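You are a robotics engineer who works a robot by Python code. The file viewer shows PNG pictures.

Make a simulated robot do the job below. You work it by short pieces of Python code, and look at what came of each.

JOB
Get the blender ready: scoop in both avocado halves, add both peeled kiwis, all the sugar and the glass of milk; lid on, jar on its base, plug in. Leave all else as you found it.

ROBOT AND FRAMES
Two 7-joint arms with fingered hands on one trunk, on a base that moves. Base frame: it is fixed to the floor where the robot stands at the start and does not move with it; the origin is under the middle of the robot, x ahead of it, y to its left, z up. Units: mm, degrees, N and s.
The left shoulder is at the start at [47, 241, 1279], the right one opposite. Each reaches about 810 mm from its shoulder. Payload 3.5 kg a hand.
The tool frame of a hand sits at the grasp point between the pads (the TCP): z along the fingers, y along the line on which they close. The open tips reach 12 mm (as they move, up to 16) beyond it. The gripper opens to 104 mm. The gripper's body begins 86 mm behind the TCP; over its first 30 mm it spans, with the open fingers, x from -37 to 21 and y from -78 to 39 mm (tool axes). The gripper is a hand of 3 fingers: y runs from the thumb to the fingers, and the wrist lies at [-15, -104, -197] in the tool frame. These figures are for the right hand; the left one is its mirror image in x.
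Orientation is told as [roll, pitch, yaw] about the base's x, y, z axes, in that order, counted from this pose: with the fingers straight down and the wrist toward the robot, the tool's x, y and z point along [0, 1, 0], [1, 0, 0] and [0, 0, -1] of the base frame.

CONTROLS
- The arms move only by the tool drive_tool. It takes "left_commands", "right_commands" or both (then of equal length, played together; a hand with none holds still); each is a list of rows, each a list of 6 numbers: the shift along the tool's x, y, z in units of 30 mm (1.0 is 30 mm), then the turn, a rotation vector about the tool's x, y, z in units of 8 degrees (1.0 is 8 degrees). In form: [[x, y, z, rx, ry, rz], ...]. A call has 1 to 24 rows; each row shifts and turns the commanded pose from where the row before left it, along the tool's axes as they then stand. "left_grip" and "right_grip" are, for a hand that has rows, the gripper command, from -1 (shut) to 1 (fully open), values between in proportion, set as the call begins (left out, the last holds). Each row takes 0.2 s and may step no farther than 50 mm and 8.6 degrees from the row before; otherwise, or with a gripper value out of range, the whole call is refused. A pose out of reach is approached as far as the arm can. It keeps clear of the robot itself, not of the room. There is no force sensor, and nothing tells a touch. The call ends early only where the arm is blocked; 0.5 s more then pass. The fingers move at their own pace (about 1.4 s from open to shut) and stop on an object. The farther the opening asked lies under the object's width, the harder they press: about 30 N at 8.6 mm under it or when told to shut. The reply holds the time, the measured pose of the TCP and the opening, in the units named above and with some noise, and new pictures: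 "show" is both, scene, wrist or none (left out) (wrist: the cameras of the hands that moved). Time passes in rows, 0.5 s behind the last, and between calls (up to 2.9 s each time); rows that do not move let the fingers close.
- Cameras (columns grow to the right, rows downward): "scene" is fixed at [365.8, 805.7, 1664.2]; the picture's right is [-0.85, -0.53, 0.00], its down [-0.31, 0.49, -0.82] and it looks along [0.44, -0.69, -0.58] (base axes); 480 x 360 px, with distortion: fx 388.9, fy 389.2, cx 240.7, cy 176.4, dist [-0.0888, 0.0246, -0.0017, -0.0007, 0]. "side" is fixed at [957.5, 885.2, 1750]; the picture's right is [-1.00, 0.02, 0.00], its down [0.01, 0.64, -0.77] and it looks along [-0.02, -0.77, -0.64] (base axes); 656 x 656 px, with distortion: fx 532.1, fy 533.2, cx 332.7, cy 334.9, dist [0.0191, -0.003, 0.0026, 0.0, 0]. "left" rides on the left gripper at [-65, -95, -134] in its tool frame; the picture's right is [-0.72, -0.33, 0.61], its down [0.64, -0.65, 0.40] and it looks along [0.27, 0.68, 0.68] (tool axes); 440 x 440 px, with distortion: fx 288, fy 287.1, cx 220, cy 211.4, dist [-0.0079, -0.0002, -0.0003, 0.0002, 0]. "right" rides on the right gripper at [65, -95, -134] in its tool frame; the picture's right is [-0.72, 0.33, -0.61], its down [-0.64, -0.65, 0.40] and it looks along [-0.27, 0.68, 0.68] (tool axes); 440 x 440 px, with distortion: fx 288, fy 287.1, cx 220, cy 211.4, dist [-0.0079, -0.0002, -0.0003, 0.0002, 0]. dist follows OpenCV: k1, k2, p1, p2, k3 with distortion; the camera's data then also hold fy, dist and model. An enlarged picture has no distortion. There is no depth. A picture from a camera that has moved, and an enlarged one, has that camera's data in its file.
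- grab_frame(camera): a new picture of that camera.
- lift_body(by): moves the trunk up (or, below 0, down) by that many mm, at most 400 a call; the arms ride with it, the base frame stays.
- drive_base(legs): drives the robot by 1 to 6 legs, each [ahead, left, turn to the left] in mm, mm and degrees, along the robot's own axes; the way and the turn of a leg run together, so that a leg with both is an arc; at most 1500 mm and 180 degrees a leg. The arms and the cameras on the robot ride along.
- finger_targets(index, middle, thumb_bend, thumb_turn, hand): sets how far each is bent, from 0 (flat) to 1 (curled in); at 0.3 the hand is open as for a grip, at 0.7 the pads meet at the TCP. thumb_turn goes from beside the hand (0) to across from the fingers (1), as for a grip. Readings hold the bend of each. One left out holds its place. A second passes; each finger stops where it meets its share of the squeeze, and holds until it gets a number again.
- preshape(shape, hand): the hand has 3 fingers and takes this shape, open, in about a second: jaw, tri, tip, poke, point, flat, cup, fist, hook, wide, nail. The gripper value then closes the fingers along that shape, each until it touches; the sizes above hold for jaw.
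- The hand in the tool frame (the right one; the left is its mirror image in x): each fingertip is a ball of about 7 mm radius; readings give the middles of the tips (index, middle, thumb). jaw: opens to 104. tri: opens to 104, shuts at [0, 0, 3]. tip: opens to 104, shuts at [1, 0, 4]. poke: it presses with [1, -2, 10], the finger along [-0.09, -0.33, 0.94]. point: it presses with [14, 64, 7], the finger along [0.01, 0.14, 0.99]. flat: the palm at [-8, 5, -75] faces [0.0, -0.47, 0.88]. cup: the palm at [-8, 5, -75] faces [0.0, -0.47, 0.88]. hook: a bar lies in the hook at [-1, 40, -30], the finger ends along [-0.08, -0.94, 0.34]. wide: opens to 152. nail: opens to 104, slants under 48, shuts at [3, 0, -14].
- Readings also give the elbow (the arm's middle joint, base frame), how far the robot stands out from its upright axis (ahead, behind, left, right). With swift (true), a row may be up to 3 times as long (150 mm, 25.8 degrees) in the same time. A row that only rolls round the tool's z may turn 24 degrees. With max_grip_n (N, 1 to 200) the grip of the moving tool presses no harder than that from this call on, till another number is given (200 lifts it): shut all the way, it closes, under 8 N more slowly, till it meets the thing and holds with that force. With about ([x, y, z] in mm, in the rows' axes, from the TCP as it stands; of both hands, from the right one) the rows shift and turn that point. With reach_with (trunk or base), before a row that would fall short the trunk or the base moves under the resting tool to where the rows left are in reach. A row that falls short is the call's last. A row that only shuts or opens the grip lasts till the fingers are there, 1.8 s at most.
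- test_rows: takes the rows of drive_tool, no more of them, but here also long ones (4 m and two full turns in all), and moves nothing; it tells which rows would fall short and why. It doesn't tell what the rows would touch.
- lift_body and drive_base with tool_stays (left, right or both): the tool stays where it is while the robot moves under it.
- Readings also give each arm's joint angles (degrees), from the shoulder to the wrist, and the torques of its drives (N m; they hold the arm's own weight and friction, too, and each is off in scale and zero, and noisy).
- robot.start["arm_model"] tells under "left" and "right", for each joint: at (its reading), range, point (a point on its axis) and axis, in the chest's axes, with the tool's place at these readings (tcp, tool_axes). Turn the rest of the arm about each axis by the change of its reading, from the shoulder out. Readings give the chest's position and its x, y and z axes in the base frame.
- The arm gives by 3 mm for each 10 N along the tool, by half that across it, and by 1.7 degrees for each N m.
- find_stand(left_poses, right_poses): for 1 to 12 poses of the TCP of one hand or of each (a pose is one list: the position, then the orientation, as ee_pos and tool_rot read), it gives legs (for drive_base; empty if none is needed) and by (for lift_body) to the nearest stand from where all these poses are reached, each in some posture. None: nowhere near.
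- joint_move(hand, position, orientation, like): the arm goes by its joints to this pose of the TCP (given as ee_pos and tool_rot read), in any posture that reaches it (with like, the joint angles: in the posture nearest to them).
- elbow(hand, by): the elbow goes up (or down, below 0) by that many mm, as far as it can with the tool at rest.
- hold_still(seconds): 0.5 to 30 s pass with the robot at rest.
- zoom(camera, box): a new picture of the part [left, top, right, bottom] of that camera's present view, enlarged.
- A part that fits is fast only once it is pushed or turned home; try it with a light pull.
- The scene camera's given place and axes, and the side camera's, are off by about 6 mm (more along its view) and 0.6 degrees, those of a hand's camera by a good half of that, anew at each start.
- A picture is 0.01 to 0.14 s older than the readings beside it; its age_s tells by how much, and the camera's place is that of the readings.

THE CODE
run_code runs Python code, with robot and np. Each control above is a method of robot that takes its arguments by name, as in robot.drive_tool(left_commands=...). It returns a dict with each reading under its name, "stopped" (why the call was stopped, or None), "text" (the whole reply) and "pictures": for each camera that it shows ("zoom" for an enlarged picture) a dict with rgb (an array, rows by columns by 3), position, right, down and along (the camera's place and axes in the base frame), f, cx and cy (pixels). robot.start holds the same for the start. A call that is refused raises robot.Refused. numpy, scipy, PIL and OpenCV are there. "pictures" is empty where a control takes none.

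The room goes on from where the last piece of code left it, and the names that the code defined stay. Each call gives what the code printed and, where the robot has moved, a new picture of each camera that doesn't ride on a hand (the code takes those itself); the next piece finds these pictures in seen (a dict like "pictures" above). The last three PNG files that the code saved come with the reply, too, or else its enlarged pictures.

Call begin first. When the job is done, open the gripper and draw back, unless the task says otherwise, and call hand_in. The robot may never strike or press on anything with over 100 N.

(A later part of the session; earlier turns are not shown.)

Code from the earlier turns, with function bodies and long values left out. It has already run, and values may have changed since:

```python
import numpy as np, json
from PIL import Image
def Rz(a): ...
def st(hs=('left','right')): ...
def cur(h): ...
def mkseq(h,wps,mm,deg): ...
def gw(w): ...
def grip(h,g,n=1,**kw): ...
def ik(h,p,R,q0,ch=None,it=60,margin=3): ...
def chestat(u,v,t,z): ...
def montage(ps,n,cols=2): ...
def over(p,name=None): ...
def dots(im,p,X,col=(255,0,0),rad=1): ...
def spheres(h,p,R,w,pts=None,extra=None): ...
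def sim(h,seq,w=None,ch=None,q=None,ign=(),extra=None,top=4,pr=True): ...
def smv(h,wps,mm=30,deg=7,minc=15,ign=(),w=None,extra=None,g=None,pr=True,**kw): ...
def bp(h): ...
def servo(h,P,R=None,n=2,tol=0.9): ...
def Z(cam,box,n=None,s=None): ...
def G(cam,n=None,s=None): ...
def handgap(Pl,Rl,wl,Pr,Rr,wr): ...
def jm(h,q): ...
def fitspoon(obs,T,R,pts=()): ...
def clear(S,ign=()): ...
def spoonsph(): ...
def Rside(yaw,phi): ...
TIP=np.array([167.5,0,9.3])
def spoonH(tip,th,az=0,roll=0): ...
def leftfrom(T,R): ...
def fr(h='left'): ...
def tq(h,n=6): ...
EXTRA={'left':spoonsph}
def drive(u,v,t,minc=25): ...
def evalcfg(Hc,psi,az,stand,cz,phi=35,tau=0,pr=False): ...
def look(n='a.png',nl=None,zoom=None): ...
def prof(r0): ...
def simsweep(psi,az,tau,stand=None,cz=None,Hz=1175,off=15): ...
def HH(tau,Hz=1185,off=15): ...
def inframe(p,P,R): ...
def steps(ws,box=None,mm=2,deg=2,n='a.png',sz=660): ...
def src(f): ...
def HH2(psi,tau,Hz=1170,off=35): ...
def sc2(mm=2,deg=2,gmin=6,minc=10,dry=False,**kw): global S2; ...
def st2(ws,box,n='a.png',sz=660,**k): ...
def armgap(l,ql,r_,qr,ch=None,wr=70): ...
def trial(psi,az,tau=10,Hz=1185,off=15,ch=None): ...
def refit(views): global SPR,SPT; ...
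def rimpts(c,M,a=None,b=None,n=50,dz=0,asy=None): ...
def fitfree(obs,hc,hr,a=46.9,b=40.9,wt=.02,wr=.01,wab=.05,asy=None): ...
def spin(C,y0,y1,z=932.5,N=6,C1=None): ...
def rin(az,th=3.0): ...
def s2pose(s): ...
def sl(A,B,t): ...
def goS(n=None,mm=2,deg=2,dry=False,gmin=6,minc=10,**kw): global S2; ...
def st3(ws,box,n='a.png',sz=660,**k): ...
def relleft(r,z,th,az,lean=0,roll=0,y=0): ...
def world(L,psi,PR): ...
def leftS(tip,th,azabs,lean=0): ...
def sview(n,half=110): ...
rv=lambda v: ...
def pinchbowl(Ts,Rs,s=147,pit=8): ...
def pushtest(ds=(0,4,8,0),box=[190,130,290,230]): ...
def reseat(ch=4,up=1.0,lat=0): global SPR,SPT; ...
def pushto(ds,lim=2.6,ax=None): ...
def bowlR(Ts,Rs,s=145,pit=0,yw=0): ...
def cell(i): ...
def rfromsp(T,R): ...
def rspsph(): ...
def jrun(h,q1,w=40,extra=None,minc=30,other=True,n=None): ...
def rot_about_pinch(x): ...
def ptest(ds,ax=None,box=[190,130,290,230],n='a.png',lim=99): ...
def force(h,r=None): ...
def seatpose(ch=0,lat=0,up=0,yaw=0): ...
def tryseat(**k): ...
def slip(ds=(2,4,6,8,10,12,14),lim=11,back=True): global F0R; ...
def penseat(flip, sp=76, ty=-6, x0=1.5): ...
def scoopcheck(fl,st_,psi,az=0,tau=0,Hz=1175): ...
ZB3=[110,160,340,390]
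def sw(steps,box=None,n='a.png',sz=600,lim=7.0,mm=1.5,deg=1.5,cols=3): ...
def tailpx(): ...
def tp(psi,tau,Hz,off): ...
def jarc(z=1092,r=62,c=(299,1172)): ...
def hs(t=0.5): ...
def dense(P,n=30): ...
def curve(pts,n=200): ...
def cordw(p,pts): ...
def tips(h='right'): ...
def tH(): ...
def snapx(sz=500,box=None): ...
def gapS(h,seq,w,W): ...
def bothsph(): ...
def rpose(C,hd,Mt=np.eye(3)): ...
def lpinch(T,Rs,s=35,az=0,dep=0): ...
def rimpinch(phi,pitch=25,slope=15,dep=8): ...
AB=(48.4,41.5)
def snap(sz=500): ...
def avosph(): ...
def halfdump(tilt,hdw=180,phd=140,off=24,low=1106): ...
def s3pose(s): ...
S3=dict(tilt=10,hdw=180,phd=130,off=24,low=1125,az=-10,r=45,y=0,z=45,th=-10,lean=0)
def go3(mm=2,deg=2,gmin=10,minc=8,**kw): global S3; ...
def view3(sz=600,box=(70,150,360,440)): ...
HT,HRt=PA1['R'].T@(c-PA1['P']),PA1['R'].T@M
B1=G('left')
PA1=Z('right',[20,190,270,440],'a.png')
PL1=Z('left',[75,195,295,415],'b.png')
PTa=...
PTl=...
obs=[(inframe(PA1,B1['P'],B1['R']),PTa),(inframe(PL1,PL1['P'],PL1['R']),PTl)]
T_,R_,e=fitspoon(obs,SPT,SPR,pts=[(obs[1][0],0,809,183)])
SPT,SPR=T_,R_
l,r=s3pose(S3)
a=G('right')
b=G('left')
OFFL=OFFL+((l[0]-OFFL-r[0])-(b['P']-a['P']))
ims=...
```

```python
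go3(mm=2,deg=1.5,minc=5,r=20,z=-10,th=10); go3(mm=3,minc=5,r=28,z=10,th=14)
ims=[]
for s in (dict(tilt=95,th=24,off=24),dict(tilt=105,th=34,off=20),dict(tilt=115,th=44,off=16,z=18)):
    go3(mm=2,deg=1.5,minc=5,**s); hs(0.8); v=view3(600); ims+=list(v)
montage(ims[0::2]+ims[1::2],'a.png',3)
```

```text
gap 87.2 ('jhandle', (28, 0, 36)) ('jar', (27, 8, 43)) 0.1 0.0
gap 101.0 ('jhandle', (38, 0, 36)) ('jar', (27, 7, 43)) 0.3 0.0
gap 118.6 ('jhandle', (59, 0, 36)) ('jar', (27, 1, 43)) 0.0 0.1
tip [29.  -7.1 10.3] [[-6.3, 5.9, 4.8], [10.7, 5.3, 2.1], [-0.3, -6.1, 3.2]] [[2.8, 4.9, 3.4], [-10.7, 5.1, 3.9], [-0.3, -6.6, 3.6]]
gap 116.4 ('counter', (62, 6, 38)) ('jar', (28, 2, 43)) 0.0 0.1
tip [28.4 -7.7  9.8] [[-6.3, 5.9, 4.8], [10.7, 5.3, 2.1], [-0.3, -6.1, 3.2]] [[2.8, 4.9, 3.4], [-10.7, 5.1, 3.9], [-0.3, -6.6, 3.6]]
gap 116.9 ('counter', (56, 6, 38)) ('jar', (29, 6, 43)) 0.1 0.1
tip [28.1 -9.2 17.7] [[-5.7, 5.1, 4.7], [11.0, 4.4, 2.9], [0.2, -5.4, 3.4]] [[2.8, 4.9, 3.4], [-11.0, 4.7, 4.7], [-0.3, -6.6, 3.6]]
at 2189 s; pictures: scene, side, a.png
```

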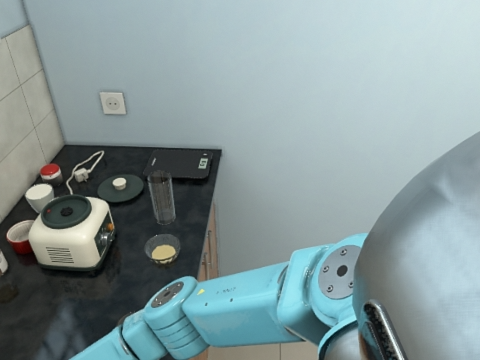

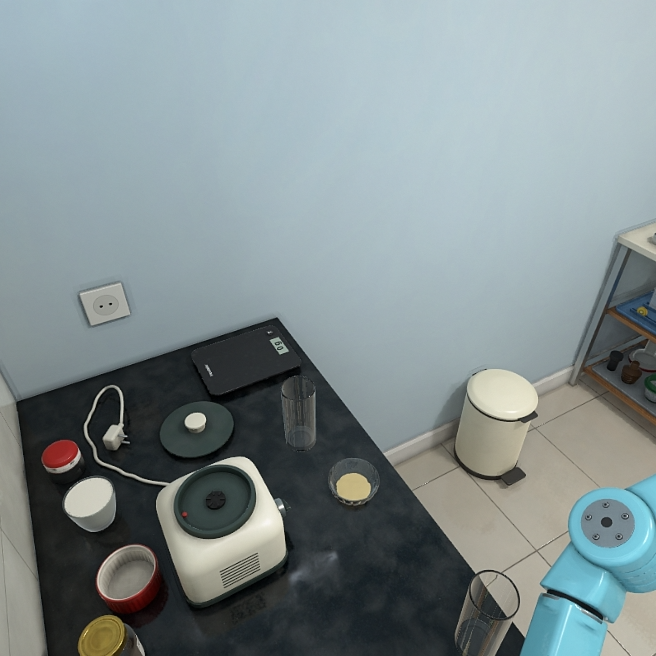

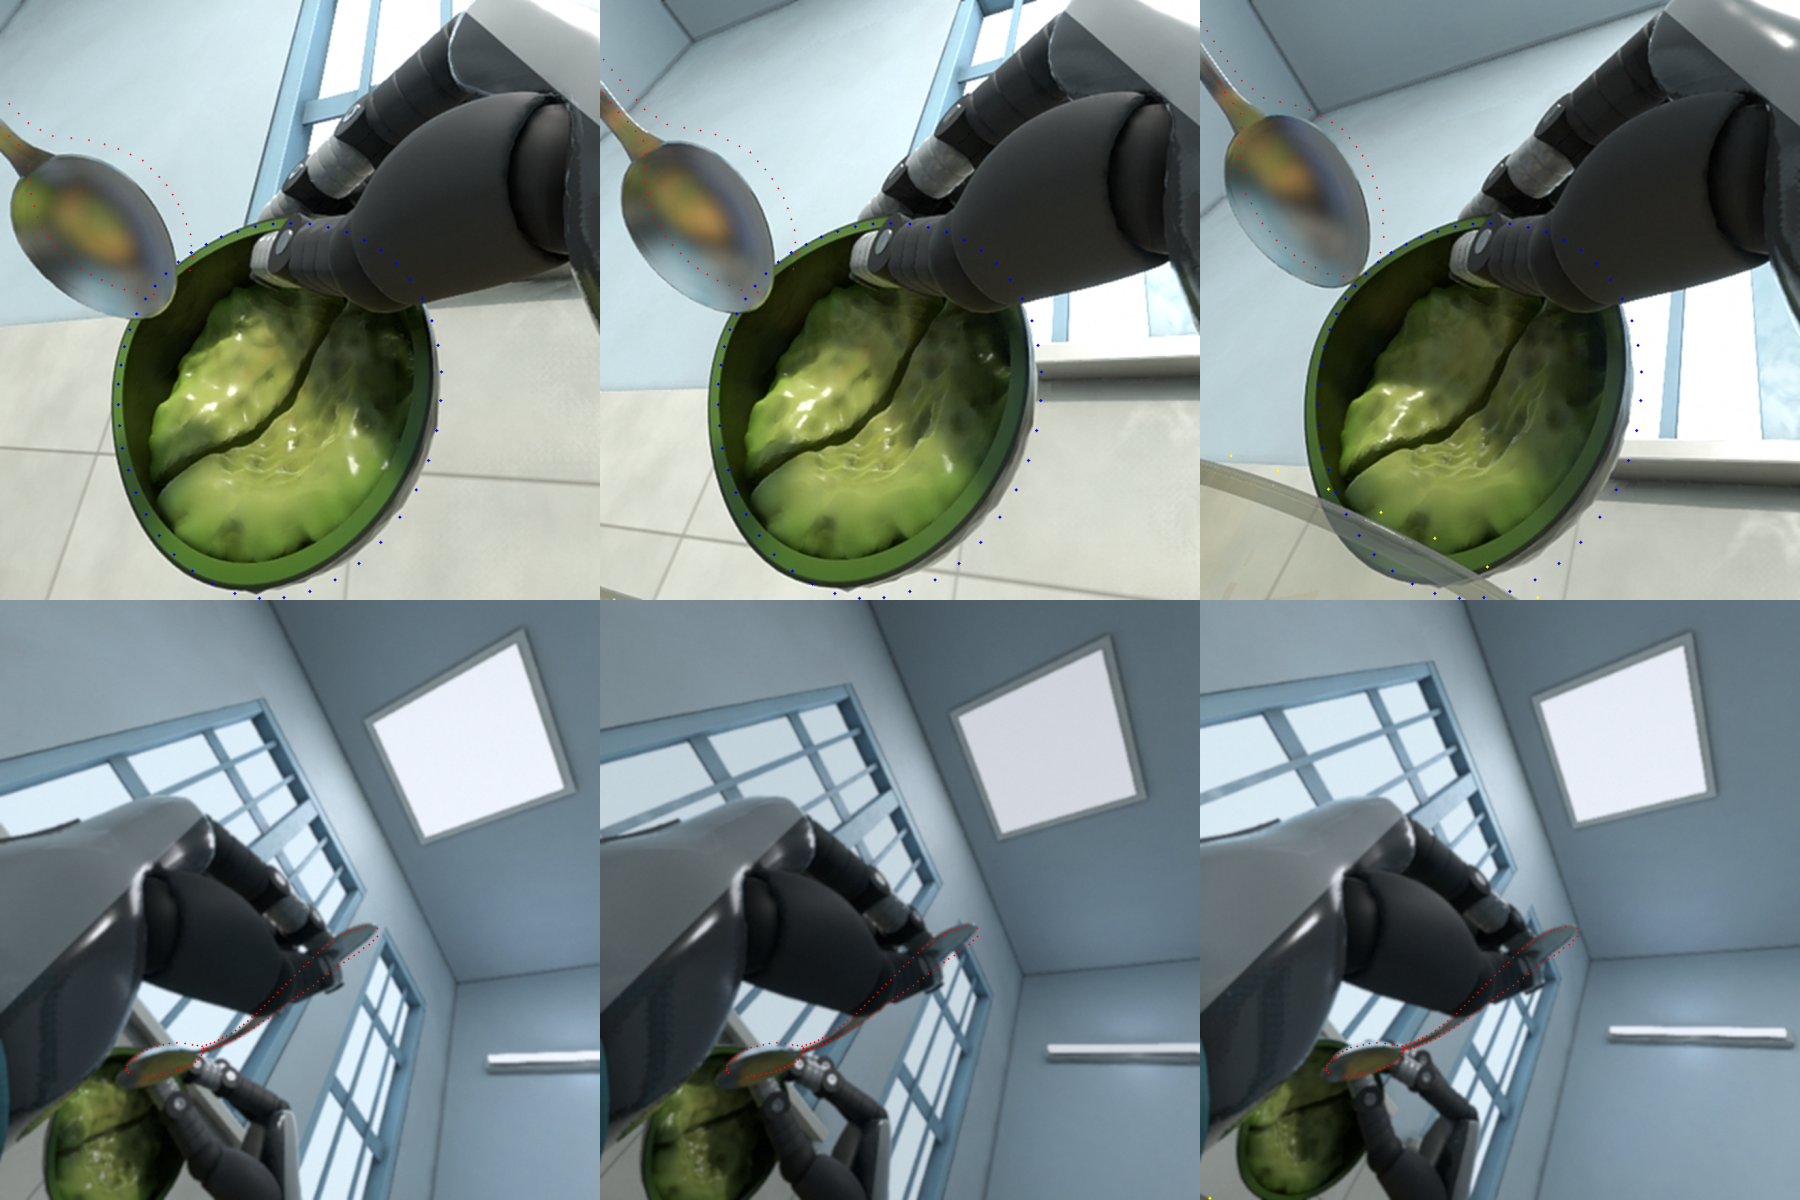

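```python
go3(mm=3,deg=2,minc=5,tilt=85,th=14,z=30,off=26); go3(mm=4,deg=3,minc=5,tilt=45,z=45,th=5,az=-20,low=1125); go3(mm=5,deg=3,minc=5,tilt=20,z=60,th=0,az=-10,low=1135,phd=125)
montage(view3(600),'a.png')
def deep(C,psi,pitch=15,dz=-14,fw=27): R=Rside(psi,pitch); return np.array(C,float)+Rz(psi)@[fw,0,dz],R
def lspoon(C,psi,r,z,th,az=0,y=0):
    tip=Rz(az)@[r,y,z]; T,R=spoonH(tip,th,az,0); return leftfrom(np.array(C,float)+Rz(psi)@T,Rz(psi)@R)
SW=[(42,5,-18),(38,-20,-8),(20,-30,20),(0,-31,42),(-12,-28,55),(-10,-12,66)]
res=[]; qL0=np.array([42,23,-97,98,123,77,-3.]); qR0=np.array([19,18,-41,81,37,-22,73.])
for b in ((-245,1420,0,1360),(-300,1420,0,1360),(-300,1500,0,1360),(-300,1350,0,1360),(-300,1420,0,1290),(-300,1500,0,1290)):
  ch=chestat(*b)
  for C,psi in (((170,1390),75),((190,1385),60),((160,1385),50),((210,1400),75)):
    C=[*C,937]; r=deep(C,psi); q2,e2,ea2,pr_=ik('right',*r,qR0,ch); cl=clear(spheres('right',*r,96,pr_)); cr=min((round(v[0]),k) for k,v in cl.items() if k!='counter')
    q=qL0; out=[]
    for s in SW:
        l=lspoon(C,psi,*s); q,e,ea,pl=ik('left',*l,q,ch); out.append((round(jm('left',q)) if e+ea<1 else -1,min((round(v[0]),k) for k,v in clear(spheres('left',*l,0,pl)).items()),round(handgap(*l,0,*r,60)[0])))
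    print(b,C[:2],psi,'R',round(jm('right',q2)) if e2+ea2<1 else -1,cr,round(cl['counter'][0]),cl['counter'][1],'L',min(o[0] for o in out),min(o[1] for o in out),min(o[2] for o in out))
```

```text
gap 120.0 ('counter', (56, 0, 38)) ('jar', (26, 7, 43)) 0.0 0.2
gap 111.0 ('jar', (79, 0, 48)) ('jar', (27, 2, 43)) 0.0 0.3
gap 102.2 ('rack0', (102, 0, 58)) ('jar', (36, 1, 43)) 0.0 0.0
  dev right [ 2.   0.1 -2.2] 0.6
tip [29.1  5.9 60.5] [[-6.1, 4.9, 5.3], [10.6, 5.4, 2.7], [0.2, -5.4, 3.4]] [[2.8, 4.9, 3.4], [-10.8, 4.8, 4.0], [-0.3, -6.6, 3.6]]
(-245, 1420, 0, 1360) [170, 1390] 75 R 41 (72, 'board4') 4 19 L 3 (28, 'counter') -13
(-245, 1420, 0, 1360) [190, 1385] 60 R 23 (60, 'jhandle') 4 19 L -1 (16, 'rack0') -13
(-245, 1420, 0, 1360) [160, 1385] 50 R 9 (79, 'board4') 4 19 L -1 (3, 'rack0') -13
(-245, 1420, 0, 1360) [210, 1400] 75 R 40 (58, 'jhandle') 4 19 L 4 (19, 'rack1') -13
(-300, 1420, 0, 1360) [170, 1390] 75 R 41 (72, 'board4') 4 19 L 4 (28, 'counter') -13
(-300, 1420, 0, 1360) [190, 1385] 60 R 23 (60, 'jhandle') 4 19 L -1 (19, 'rack0') -13
(-300, 1420, 0, 1360) [160, 1385] 50 R 9 (79, 'board4') 4 19 L -1 (-3, 'rack0') -13
(-300, 1420, 0, 1360) [210, 1400] 75 R 39 (58, 'jhandle') 4 19 L 3 (19, 'rack1') -13
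(-300, 1500, 0, 1360) [170, 1390] 75 R 56 (72, 'board4') 4 19 L -1 (28, 'counter') -13
(-300, 1500, 0, 1360) [190, 1385] 60 R 37 (60, 'jhandle') 4 19 L 3 (19, 'rack0') -13
(-300, 1500, 0, 1360) [160, 1385] 50 R 23 (79, 'board4') 4 19 L -1 (8, 'rack0') -13
(-300, 1500, 0, 1360) [210, 1400] 75 R 52 (58, 'jhandle') 4 19 L -1 (19, 'rack1') -13
(-300, 1350, 0, 1360) [170, 1390] 75 R 28 (72, 'board4') 4 19 L -1 (28, 'counter') -13
(-300, 1350, 0, 1360) [190, 1385] 60 R 10 (60, 'jhandle') 4 19 L -1 (5, 'rack0') -13
(-300, 1350, 0, 1360) [160, 1385] 50 R 3 (79, 'board4') 4 19 L -1 (8, 'rack0') -13
(-300, 1350, 0, 1360) [210, 1400] 75 R 26 (58, 'jhandle') 4 19 L -1 (19, 'rack1') -13
(-300, 1420, 0, 1290) [170, 1390] 75 R 41 (72, 'board4') 4 19 L 3 (28, 'counter') -13
(-300, 1420, 0, 1290) [190, 1385] 60 R 23 (60, 'jhandle') 4 19 L -1 (19, 'rack0') -13
(-300, 1420, 0, 1290) [160, 1385] 50 R 9 (79, 'board4') 4 19 L -1 (8, 'rack0') -13
(-300, 1420, 0, 1290) [210, 1400] 75 R 39 (58, 'jhandle') 4 19 L 3 (19, 'rack1') -13
(-300, 1500, 0, 1290) [170, 1390] 75 R 48 (72, 'board4') 4 19 L -1 (28, 'counter') -13
(-300, 1500, 0, 1290) [190, 1385] 60 R 37 (60, 'jhandle') 4 19 L 3 (19, 'rack0') -13
(-300, 1500, 0, 1290) [160, 1385] 50 R 23 (79, 'board4') 4 19 L -1 (8, 'rack0') -13
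(-300, 1500, 0, 1290) [210, 1400] 75 R 55 (58, 'jhandle') 4 19 L 3 (19, 'rack1') -13
at 2198 s; pictures: scene, side, a.png
```

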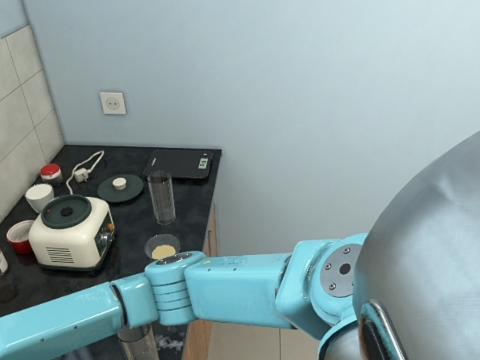

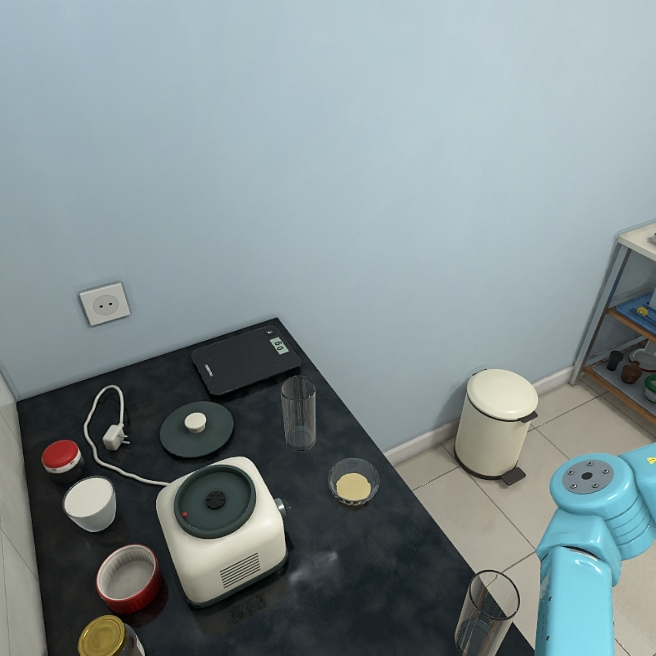

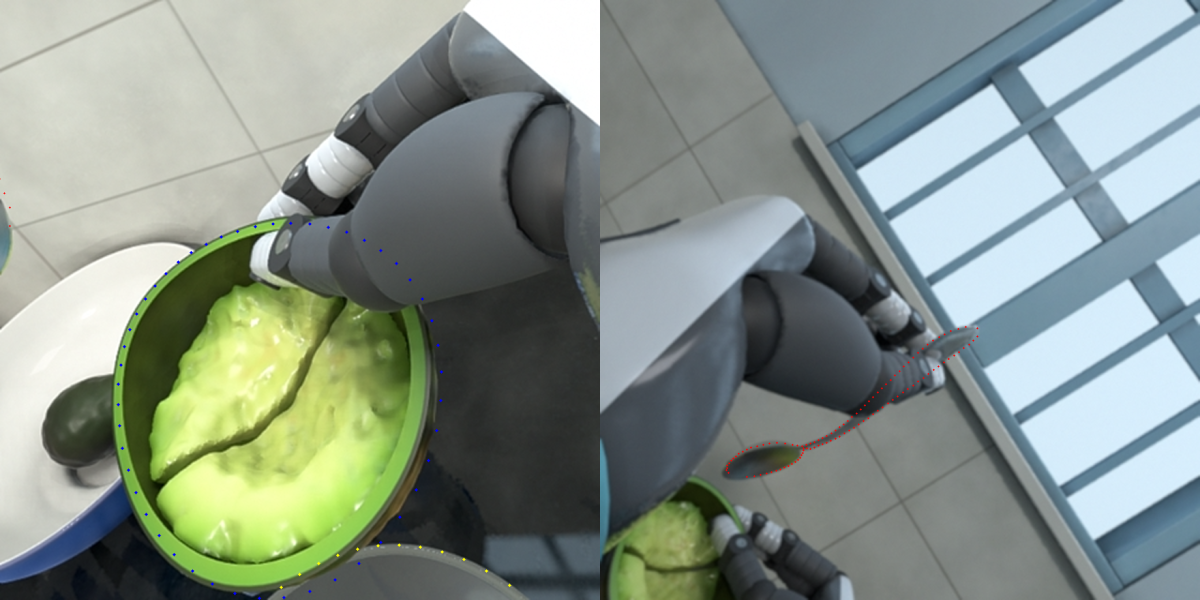

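```python
SW=[(42,5,-10),(36,-20,0),(20,-30,20),(0,-31,42),(-12,-28,55),(-10,-12,66)]
for b in ((-245,1420,0,1360),(-300,1420,0,1360),(-300,1420,-20,1360),(-300,1480,-20,1300),(-300,1360,20,1360)):
  ch=chestat(*b)
  for C,psi,az in (((180,1390),78,0),((180,1390),78,-15),((180,1390),90,-15)):
    C=[*C,937]; r=deep(C,psi); q2,e2,ea2,pr_=ik('right',*r,qR0,ch)
    q=qL0; out=[]
    for s in SW:
        l=lspoon(C,psi,*s,az=az); q,e,ea,pl=ik('left',*l,q,ch); out.append((round(jm('left',q)) if e+ea<1 else -1,min(round(v[0]) for k,v in clear(spheres('left',*l,0,pl)).items()),round(handgap(*l,0,*r,60)[0])))
    print(b,psi,az,'R',round(jm('right',q2)) if e2+ea2<1 else -1,out,q.round())
```

```text
(-245, 1420, 0, 1360) 78 0 R 45 [(3, 98, 3), (7, 93, 11), (13, 66, 38), (24, 47, 70), (19, 35, 61), (11, 28, 66)] [ 13.  18. -58. 109. 153.  75.  47.]
(-245, 1420, 0, 1360) 78 -15 R 45 [(14, 85, 37), (17, 80, 45), (25, 54, 72), (16, 36, 73), (7, 32, 63), (-1, 20, 69)] [  4.  18. -42. 108. 161.  58.  24.]
(-245, 1420, 0, 1360) 90 -15 R 54 [(5, 93, 37), (8, 89, 45), (15, 64, 72), (24, 45, 73), (16, 35, 63), (8, 28, 69)] [ 15.  21. -59. 109. 156.  73.  47.]
(-300, 1420, 0, 1360) 78 0 R 45 [(9, 111, 3), (13, 93, 11), (19, 66, 38), (21, 47, 70), (14, 35, 61), (6, 28, 66)] [ 18.  15. -54. 100. 158.  70.  44.]
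(-300, 1420, 0, 1360) 78 -15 R 45 [(20, 97, 37), (24, 80, 45), (26, 54, 72), (11, 36, 73), (3, 32, 63), (-1, 20, 69)] [ -0.  -7. -17.  97. 161.  48.  -8.]
(-300, 1420, 0, 1360) 90 -15 R 48 [(11, 108, 37), (15, 89, 45), (21, 64, 72), (19, 45, 73), (12, 35, 63), (3, 28, 69)] [ 20.  17. -54. 100. 161.  68.  43.]
(-300, 1420, -20, 1360) 78 0 R 22 [(4, 92, 3), (7, 93, 11), (13, 66, 38), (24, 47, 70), (20, 35, 61), (12, 28, 66)] [ -1.  25. -35. 115. 152.  75.  49.]
(-300, 1420, -20, 1360) 78 -15 R 22 [(5, 62, 37), (9, 63, 45), (17, 54, 72), (12, 36, 73), (5, 32, 63), (-1, 20, 69)] [ -1.  36. -35. 114. 161.  62.  45.]
(-300, 1420, -20, 1360) 90 -15 R 9 [(4, 82, 37), (7, 89, 45), (13, 64, 72), (24, 45, 73), (17, 35, 63), (8, 28, 69)] [  2.  29. -38. 115. 156.  74.  50.]
(-300, 1480, -20, 1300) 78 0 R 40 [(3, 76, 3), (5, 85, 11), (10, 66, 38), (18, 47, 70), (25, 35, 61), (18, 28, 66)] [  3.  10. -33. 120. 146.  84.  34.]
(-300, 1480, -20, 1300) 78 -15 R 40 [(3, 26, 37), (6, 30, 45), (12, 38, 72), (15, 36, 73), (7, 32, 63), (3, 20, 69)] [ -0.   6. -19. 121. 161.  69.  10.]
(-300, 1480, -20, 1300) 90 -15 R 25 [(4, 69, 37), (6, 80, 45), (11, 64, 72), (19, 45, 73), (23, 35, 63), (14, 28, 69)] [  4.  12. -34. 120. 150.  83.  33.]
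(-300, 1360, 20, 1360) 78 0 R 38 [(12, 111, 3), (14, 93, 11), (19, 66, 38), (16, 47, 70), (7, 35, 61), (3, 28, 66)] [ 11.  -7. -36.  88. 161.  51.   5.]
(-300, 1360, 20, 1360) 78 -15 R 38 [(23, 97, 37), (24, 80, 45), (22, 54, 72), (3, 36, 73), (-1, 32, 63), (-1, 20, 69)] [ 11. -20. -23.  79. 161.  43. -20.]
(-300, 1360, 20, 1360) 90 -15 R 55 [(14, 108, 37), (16, 89, 45), (21, 64, 72), (13, 45, 73), (4, 35, 63), (-1, 28, 69)] [  6. -20. -20.  87. 161.  46. -18.]
at 2198 s; pictures: none, as the robot has not moved
```

```python
res=[]
for bu in (-300,-360):
 for bv in (1330,1400,1470):
  for bt in (0,20):
   for bz in (1300,1380):
    ch=chestat(bu,bv,bt,bz)
    for psi,az in ((78,-12),(66,-12)):
     C=[180,1390,937]; r=deep(C,psi); q2,e2,ea2,pr_=ik('right',*r,qR0,ch); mr=jm('right',q2) if e2+ea2<1 else -1
     if mr<15: continue
     for fam,q in enumerate((qL0,np.array([42,23,-97,98,-57,-77,-165.]))):
        m=[];cc=[]
        for s in SW:
            l=lspoon(C,psi,*s,az=az); q,e,ea,pl=ik('left',*l,q,ch,it=30); m.append(round(jm('left',q)) if e+ea<1 else -1); cc.append(min(round(v[0]) for k,v in clear(spheres('left',*l,0,pl)).items()))
            if m[-1]<0: break
        res.append((min(min(m),mr),(bu,bv,bt,bz),psi,az,fam,round(mr),m,min(cc),q.round().tolist()))
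for r in sorted(res,key=lambda x:-x[0])[:12]: print(r)
```

```text
(13, (-360, 1330, 20, 1380), 78, -12, 1, 37, [13, 18, 21, 22, 21, 16], 24, [46.0, 7.0, -72.0, 60.0, 12.0, -32.0, -156.0])
(12, (-300, 1330, 20, 1380), 66, -12, 1, 16, [12, 17, 21, 23, 22, 19], 7, [54.0, 16.0, -89.0, 71.0, 21.0, -25.0, -153.0])
(11, (-360, 1400, 0, 1380), 66, -12, 1, 25, [11, 17, 23, 27, 28, 26], 7, [44.0, 25.0, -72.0, 76.0, 10.0, -34.0, -146.0])
(11, (-360, 1470, 0, 1380), 78, -12, 1, 42, [11, 13, 20, 26, 28, 31], 24, [34.0, 9.0, -59.0, 75.0, -10.0, -51.0, -141.0])
(11, (-360, 1470, 0, 1380), 66, -12, 1, 38, [11, 17, 21, 25, 25, 23], 7, [42.0, 13.0, -67.0, 69.0, 5.0, -39.0, -149.0])
(10, (-300, 1400, 20, 1380), 66, -12, 1, 27, [10, 15, 18, 19, 19, 15], 7, [47.0, 7.0, -81.0, 68.0, 15.0, -32.0, -157.0])
(9, (-360, 1330, 0, 1380), 78, -12, 1, 17, [9, 16, 24, 31, 35, 35], 24, [36.0, 33.0, -64.0, 86.0, 1.0, -43.0, -137.0])
(9, (-360, 1330, 20, 1380), 66, -12, 1, 19, [18, 23, 23, 21, 17, 9], 7, [63.0, 3.0, -103.0, 46.0, 46.0, -11.0, -163.0])
(8, (-360, 1400, 0, 1380), 78, -12, 1, 33, [8, 15, 22, 29, 32, 32], 24, [34.0, 21.0, -61.0, 82.0, -4.0, -49.0, -140.0])
(7, (-300, 1330, 20, 1380), 78, -12, 1, 33, [7, 13, 19, 23, 25, 23], 24, [40.0, 16.0, -72.0, 80.0, 5.0, -40.0, -149.0])
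(7, (-300, 1400, 0, 1380), 66, -12, 1, 26, [7, 14, 22, 29, 32, 33], 7, [38.0, 31.0, -72.0, 91.0, 1.0, -42.0, -139.0])
(7, (-300, 1400, 20, 1380), 78, -12, 1, 45, [7, 14, 18, 22, 24, 22], 24, [36.0, 6.0, -69.0, 76.0, -3.0, -45.0, -150.0])
at 2198 s; pictures: none, as the robot has not moved
```

```python
P,R=cur('left'); print(P); smv('left',[(P+[10,130,-10],R)],15,4,w=0,extra=spoonsph(),minc=20)
P,R=cur('right'); Rl_=Rz(84)@HRt.T; smv('right',[(P+[-40,10,30],R)],10,3,w=3,extra=avosph(),minc=20)
drive(-305,1430,0); st()
PR_=Z('right',[110,190,360,440]); Image.fromarray(over(PR_)).save('a.png')
Cl=np.array([182,1392,938.]); Pl_=Cl-Rl_@HT
sim('right',mkseq('right',[(Pl_+[20,10,200],Rl_),(Pl_+[0,0,60],Rl_),(Pl_,Rl_)],12,3),w=3,extra=avosph(),ign=('counter',))
```

```text
[ 310.8 1207.9 1358.8]
left ikerr 0.0 q [ 48.3  28.9 -55.8 115.4 142.1  60.5  -9.4] elb [  -4.7 1621.  1180.9] [('rack0', (107, 4, 58)), ('rackb0', (128, 8, 58)), ('rack1', (129, 4, 58)), ('jar', (136, 0, 49))]
  dev left [ 2.1  2.6 -0.8] 0.2
right ikerr 0.3 q [ 46.4  33.6 -42.5  95.9  41.5 -31.8  85.4] elb [ -13.   864.4 1187.4] [('jar', (46, 0, 43)), ('spout', (56, 0, 43)), ('jhandle', (94, 1, 41)), ('glassA', (109, 5, 52))]
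drive clearance (71, 'jar')
t 2203.5 base [-304.7 1423.9    0.2] chest [-292.2 1426.9 1359.3] trunk [-454.0, 300.0]
left [ 263.3 1512.5 1347. ] rpy [-106.9   -3.5   48.4] w 0.0 jaw q [ 48.6  29.2 -56.1 115.  142.1  60.3  -8.9] elb [ -62.6 1794.2 1182.2]
right [ 303.7 1349.7 1209.8] rpy [ 69.5  -4.4 -16.4] w 0.0 jaw q [ 46.1  33.  -41.8  96.   40.8 -32.6  85.5] elb [ -73.7 1038.4 1186.3]
right ikerr 0.3 q [ 41.3  15.3 -48.2  46.9 106.2 -43.6   0.4] elb [ -68.6 1128.2 1141. ] [('jar', (12, 22, 38)), ('jhandle', (16, 20, 34)), ('board4', (44, 28, 36)), ('board9', (56, 28, 36))]
at 2203 s; pictures: scene, side, a.png
```

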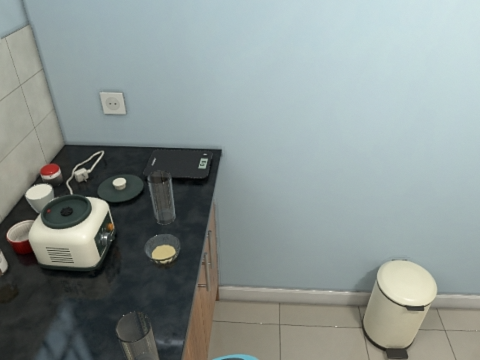

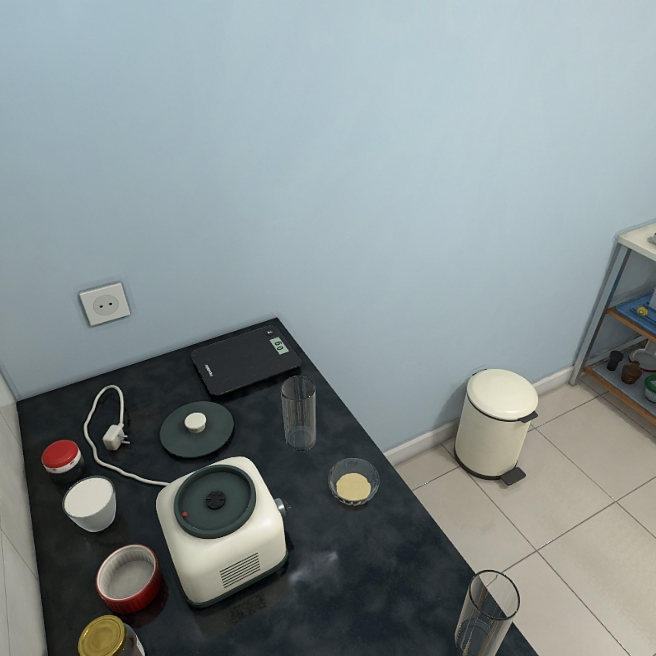

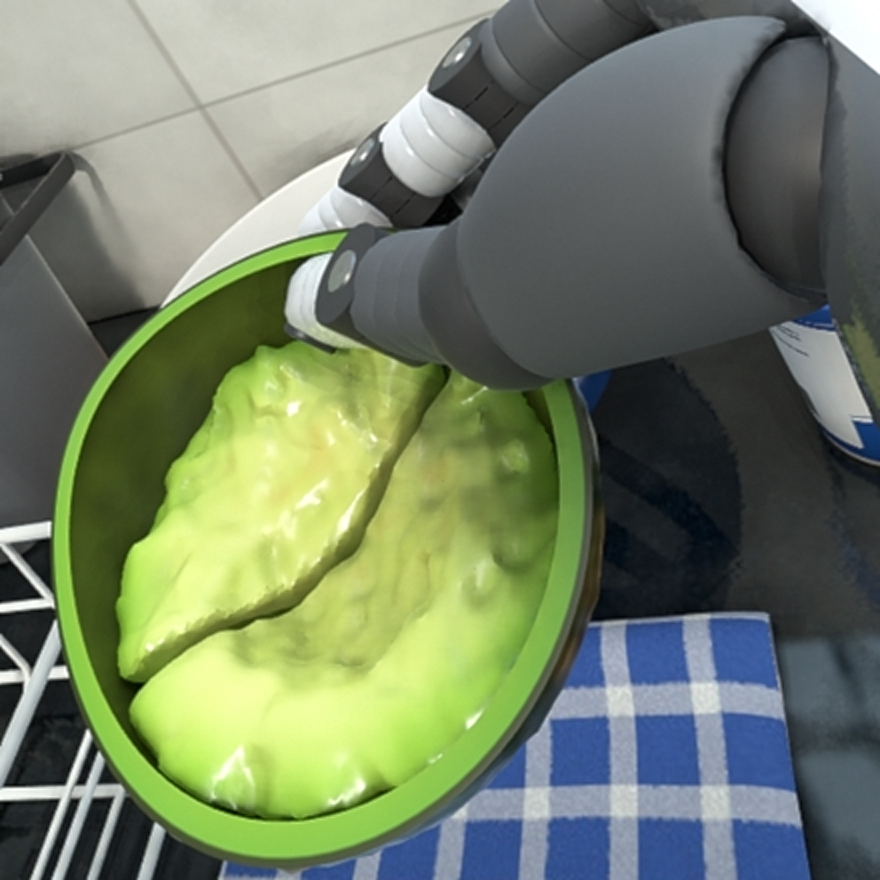

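```python
PR=np.array([(51,540),(60,460),(90,390),(140,330),(210,278),(280,246),(340,229),(575,385),(590,450),(591,530),(575,620),(530,715),(455,795),(370,848),(285,868),(200,852),(130,795),(80,715),(57,625)],float)
c,M,ab=fitfree([(PR_,PR)],PR_['P']+PR_['R']@HT,PR_['R']@HRt,48.4,41.5,wt=.01,wr=.01,wab=3)
HT,HRt=PR_['R'].T@(c-PR_['P']),PR_['R'].T@M; print('tips in H',tH())
Rl_=Rz(78)@HRt.T; Cl=np.array([176,1398,938.]); Pl_=Cl-Rl_@HT
smv('right',[(Pl_+[15,10,220],Rl_),(Pl_+[-5,5,140],Rl_),(Pl_+[0,0,45],Rl_)],12,3,w=3,extra=avosph(),minc=15); st(['right'])
a=G('right',s=2); im=over(a); dots(im,a,np.array([[u,v,904] for u in range(100,260,20) for v in range(1340,1480,20)]),(255,0,0),2); dots(im,a,np.array([[176,1398,904]]),(255,255,0),4); Image.fromarray(im).save('a.png'); G('left','b.png',2);
```

```text
c [ 267.2 1358.4 1202.5] head 56.4 n [-0.3  0.   1. ] ab 48.4 41.5 dx [ 0.6 -0.2  3.2  2.2  3.9  1.2] rms 0.48
tips in H [array([ 19.2, -38.7,  -3.6]), array([ 14.5, -38. , -17.1]), array([ 14.6, -27.8,  -4.2])]
right ikerr 0.2 q [ 36.3  24.4 -50.8  69.1  99.7 -30.7  18.3] elb [ -96.2 1082.7 1134.1] [('jhandle', (27, 24, 33)), ('counter', (46, 24, 41)), ('jar', (47, 24, 38)), ('board4', (79, 24, 36))]
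  dev right [ 1.6 -3.1 -0.3] 0.2
t 2209.8 base [-304.8 1424.3    0.2] chest [-291.9 1426.7 1359.4] trunk [-454.0, 300.0]
right [ 214.8 1400.9  978.9] rpy [67.1 11.5  6.1] w 0.0 jaw q [ 35.7  23.8 -49.   68.3  98.9 -32.   17.6] elb [ -96.8 1086.9 1132.6]
at 2210 s; pictures: scene, side, a.png, b.png
```

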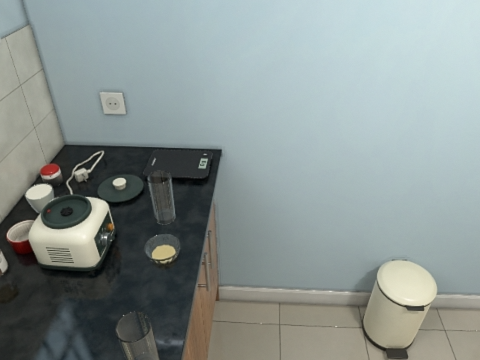

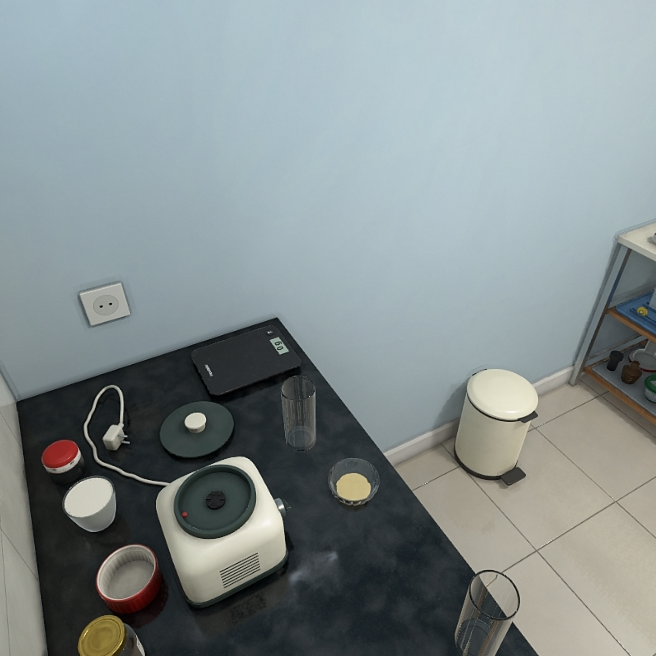

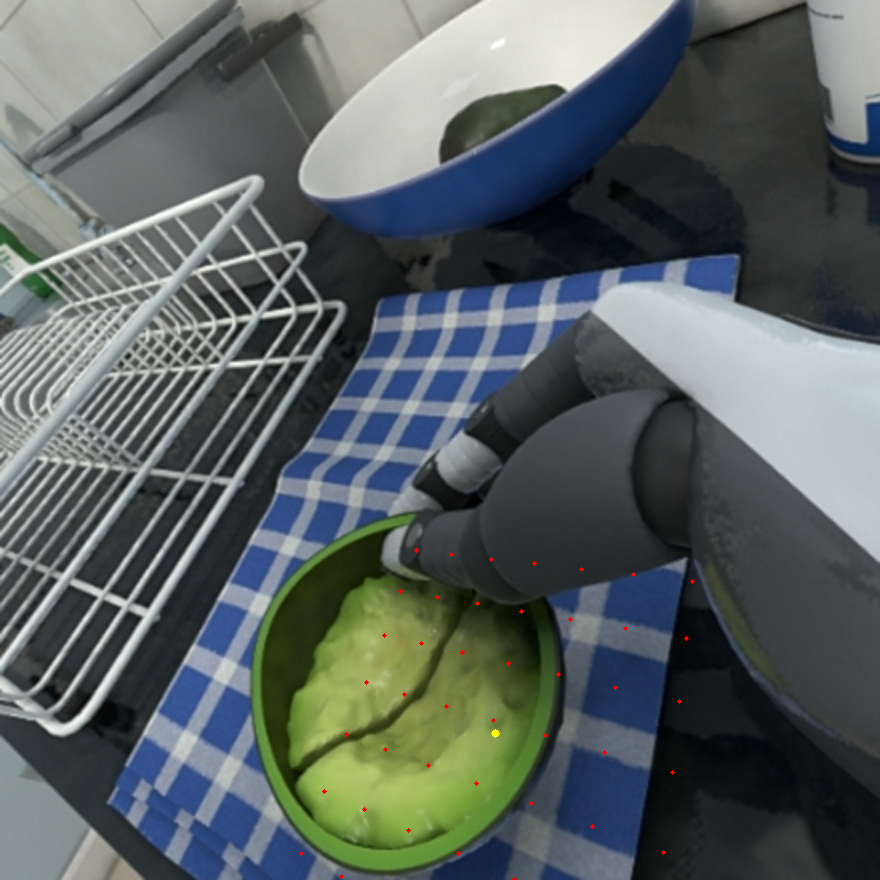

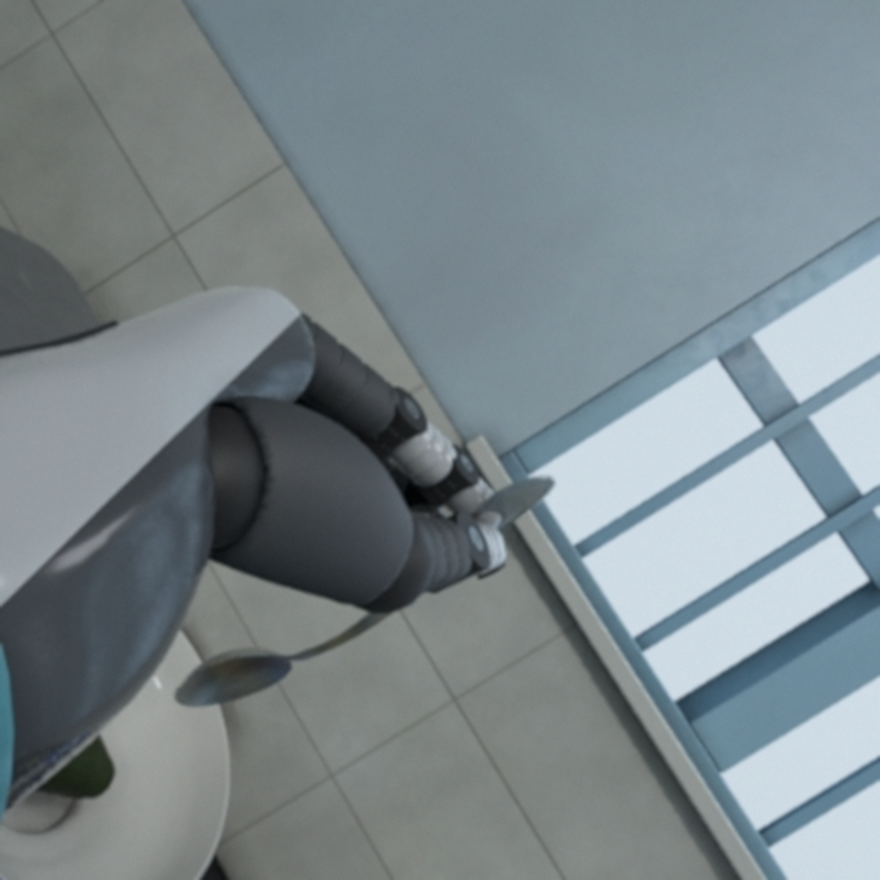

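```python
OFR=cur('right')[0]-bp('right')[0]
smv('right',[(Pl_+OFR+[0,0,10],Rl_),(Pl_+OFR,Rl_)],5,3,w=3,minc=3)
grip('right',gw(16),4); hs(0.5); EXTRA.pop('right',None)
P,R=cur('right'); smv('right',[(P+[0,0,20],R),(P+[0,0,50],R)],5,3,w=16,minc=3); hs(1)
pz=Z('right',[110,220,330,440],'a.png')
```

```text
right ikerr 0.2 q [ 33.4  17.7 -44.9  57.6 104.2 -33.8   3.5] elb [-100.7 1114.6 1118.4] [('counter', (14, 8, 16)), ('jhandle', (28, 1, 33)), ('board4', (38, 8, 36)), ('jar', (47, 1, 38))]
right ikerr 0.2 q [ 35.8  24.4 -49.7  70.8  96.5 -31.2  21.3] elb [ -97.8 1082.3 1132.9] [('counter', (18, 0, 19)), ('jhandle', (30, 9, 33)), ('board4', (43, 0, 36)), ('jar', (48, 0, 38))]
at 2218 s; pictures: scene, side, a.png
```

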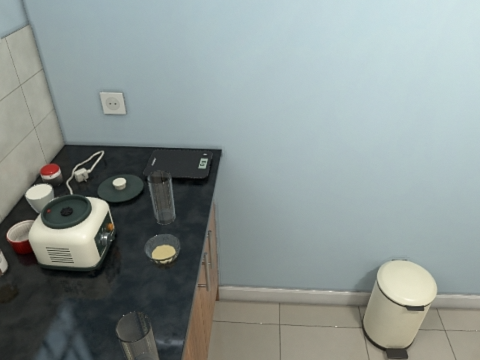

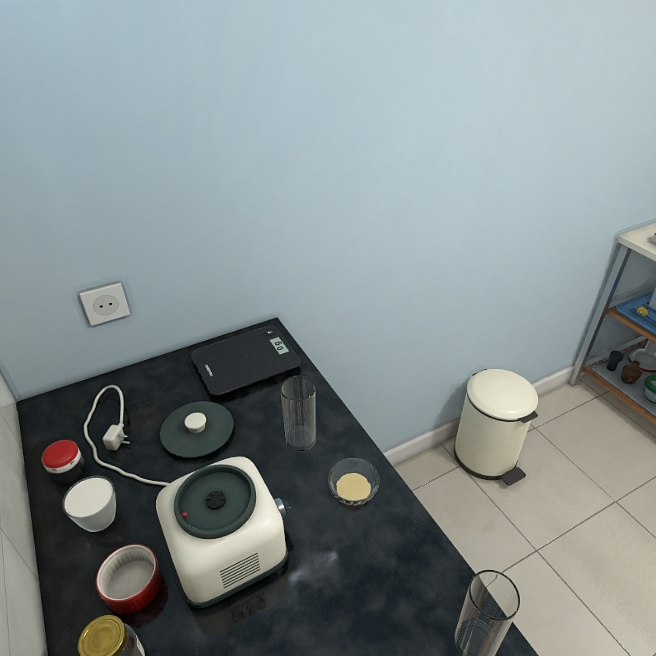

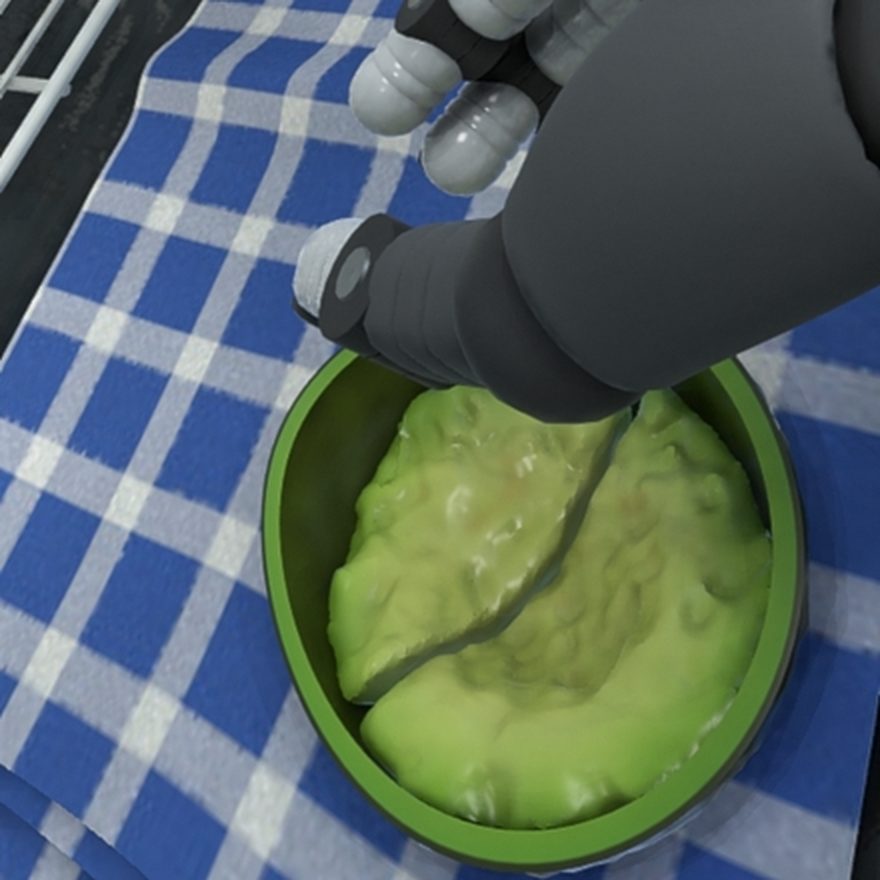

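```python
PR=np.array([(262,530),(268,460),(295,400),(338,352),(740,358),(775,420),(797,490),(804,570),(792,650),(755,735),(690,808),(610,856),(530,873),(450,858),(385,815),(325,745),(282,660),(266,590)],float)
c,M,ab=fitfree([(pz,PR)],np.array([176,1398,937.]),Rz(78),48.4,41.5,wt=np.array([.005,.005,.2]),wr=.02,wab=3); HC1,HM1=c,M
hd=np.degrees(np.arctan2(M[1,0],M[0,0])); Rr=Rside(hd-1,22); Pd=HC1+Rz(hd)@[25,0,-8.4]; print(Pd)
wr=[(Pd+Rz(hd)@[-30,0,70],Rr),(Pd+Rz(hd)@[-30,0,35],Rr),(Pd+Rz(hd)@[-22,0,6],Rr)]
smv('right',wr[:1],12,5,w=104,minc=10,g=1); grip('right',1,3); smv('right',wr[1:],8,5,w=104,minc=6); servo('right',wr[-1][0],n=1)
OFR=cur('right')[0]-bp('right')[0]
smv('right',[(Pd+OFR,Rr)],4,3,w=104,minc=4)
a=Z('right',ZB3); im1=over(a); dots(im1,a,rimpts(HC1,HM1,*AB))
grip('right',-1,10,max_grip_n=10); hs(2); fr('right')
a=Z('right',[110,160,380,430]); im2=over(a); dots(im2,a,rimpts(HC1,HM1,*AB)); Image.fromarray(im1).save('a.png'); Image.fromarray(im2).save('b.png'); PD1=a
```

```text
c [ 178.2 1398.4  937.5] head 78.7 n [ 0.1 -0.   1. ] ab 48.4 41.5 dx [ 0.9 -2.1  0.5  3.4  0.4  0.7] rms 0.33
[ 183.2 1422.9  929.1]
right ikerr 0.3 q [ 11.8  23.6 -35.5  96.2  35.4 -18.1  65.2] elb [-199.8 1081.1 1083.7] [('jhandle', (35, 0, 33)), ('counter', (59, 0, 19)), ('jar', (71, 0, 38)), ('board4', (89, 0, 36))]
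right ikerr 0.3 q [ 16.2  22.7 -45.3  80.8  44.   -3.9  58.6] elb [-181.3 1089.2 1086.1] [('counter', (16, 8, 19)), ('jhandle', (60, 4, 12)), ('board4', (67, 8, 33)), ('board9', (89, 8, 10))]
  dev right [-0.  -2.2 -2.3] 0.3
at [ 178.9 1401.3  936.9] err [ 0.  -0.   1.8]
right ikerr 0.1 q [ 16.7  18.1 -44.6  77.4  42.8  -4.2  56.8] elb [-177.4 1112.1 1080.3] [('counter', (11, 5, 19)), ('jhandle', (68, 0, 11)), ('board4', (72, 0, 33)), ('board9', (94, 0, 10))]
68.4 [[6.1, 42.9, 5.8], [-10.8, 30.4, 3.9], [-0.2, -40.9, 3.0]] [0.41, 0.52, 0.43, 0.99]
at 2229 s; pictures: scene, side, a.png, b.png
```

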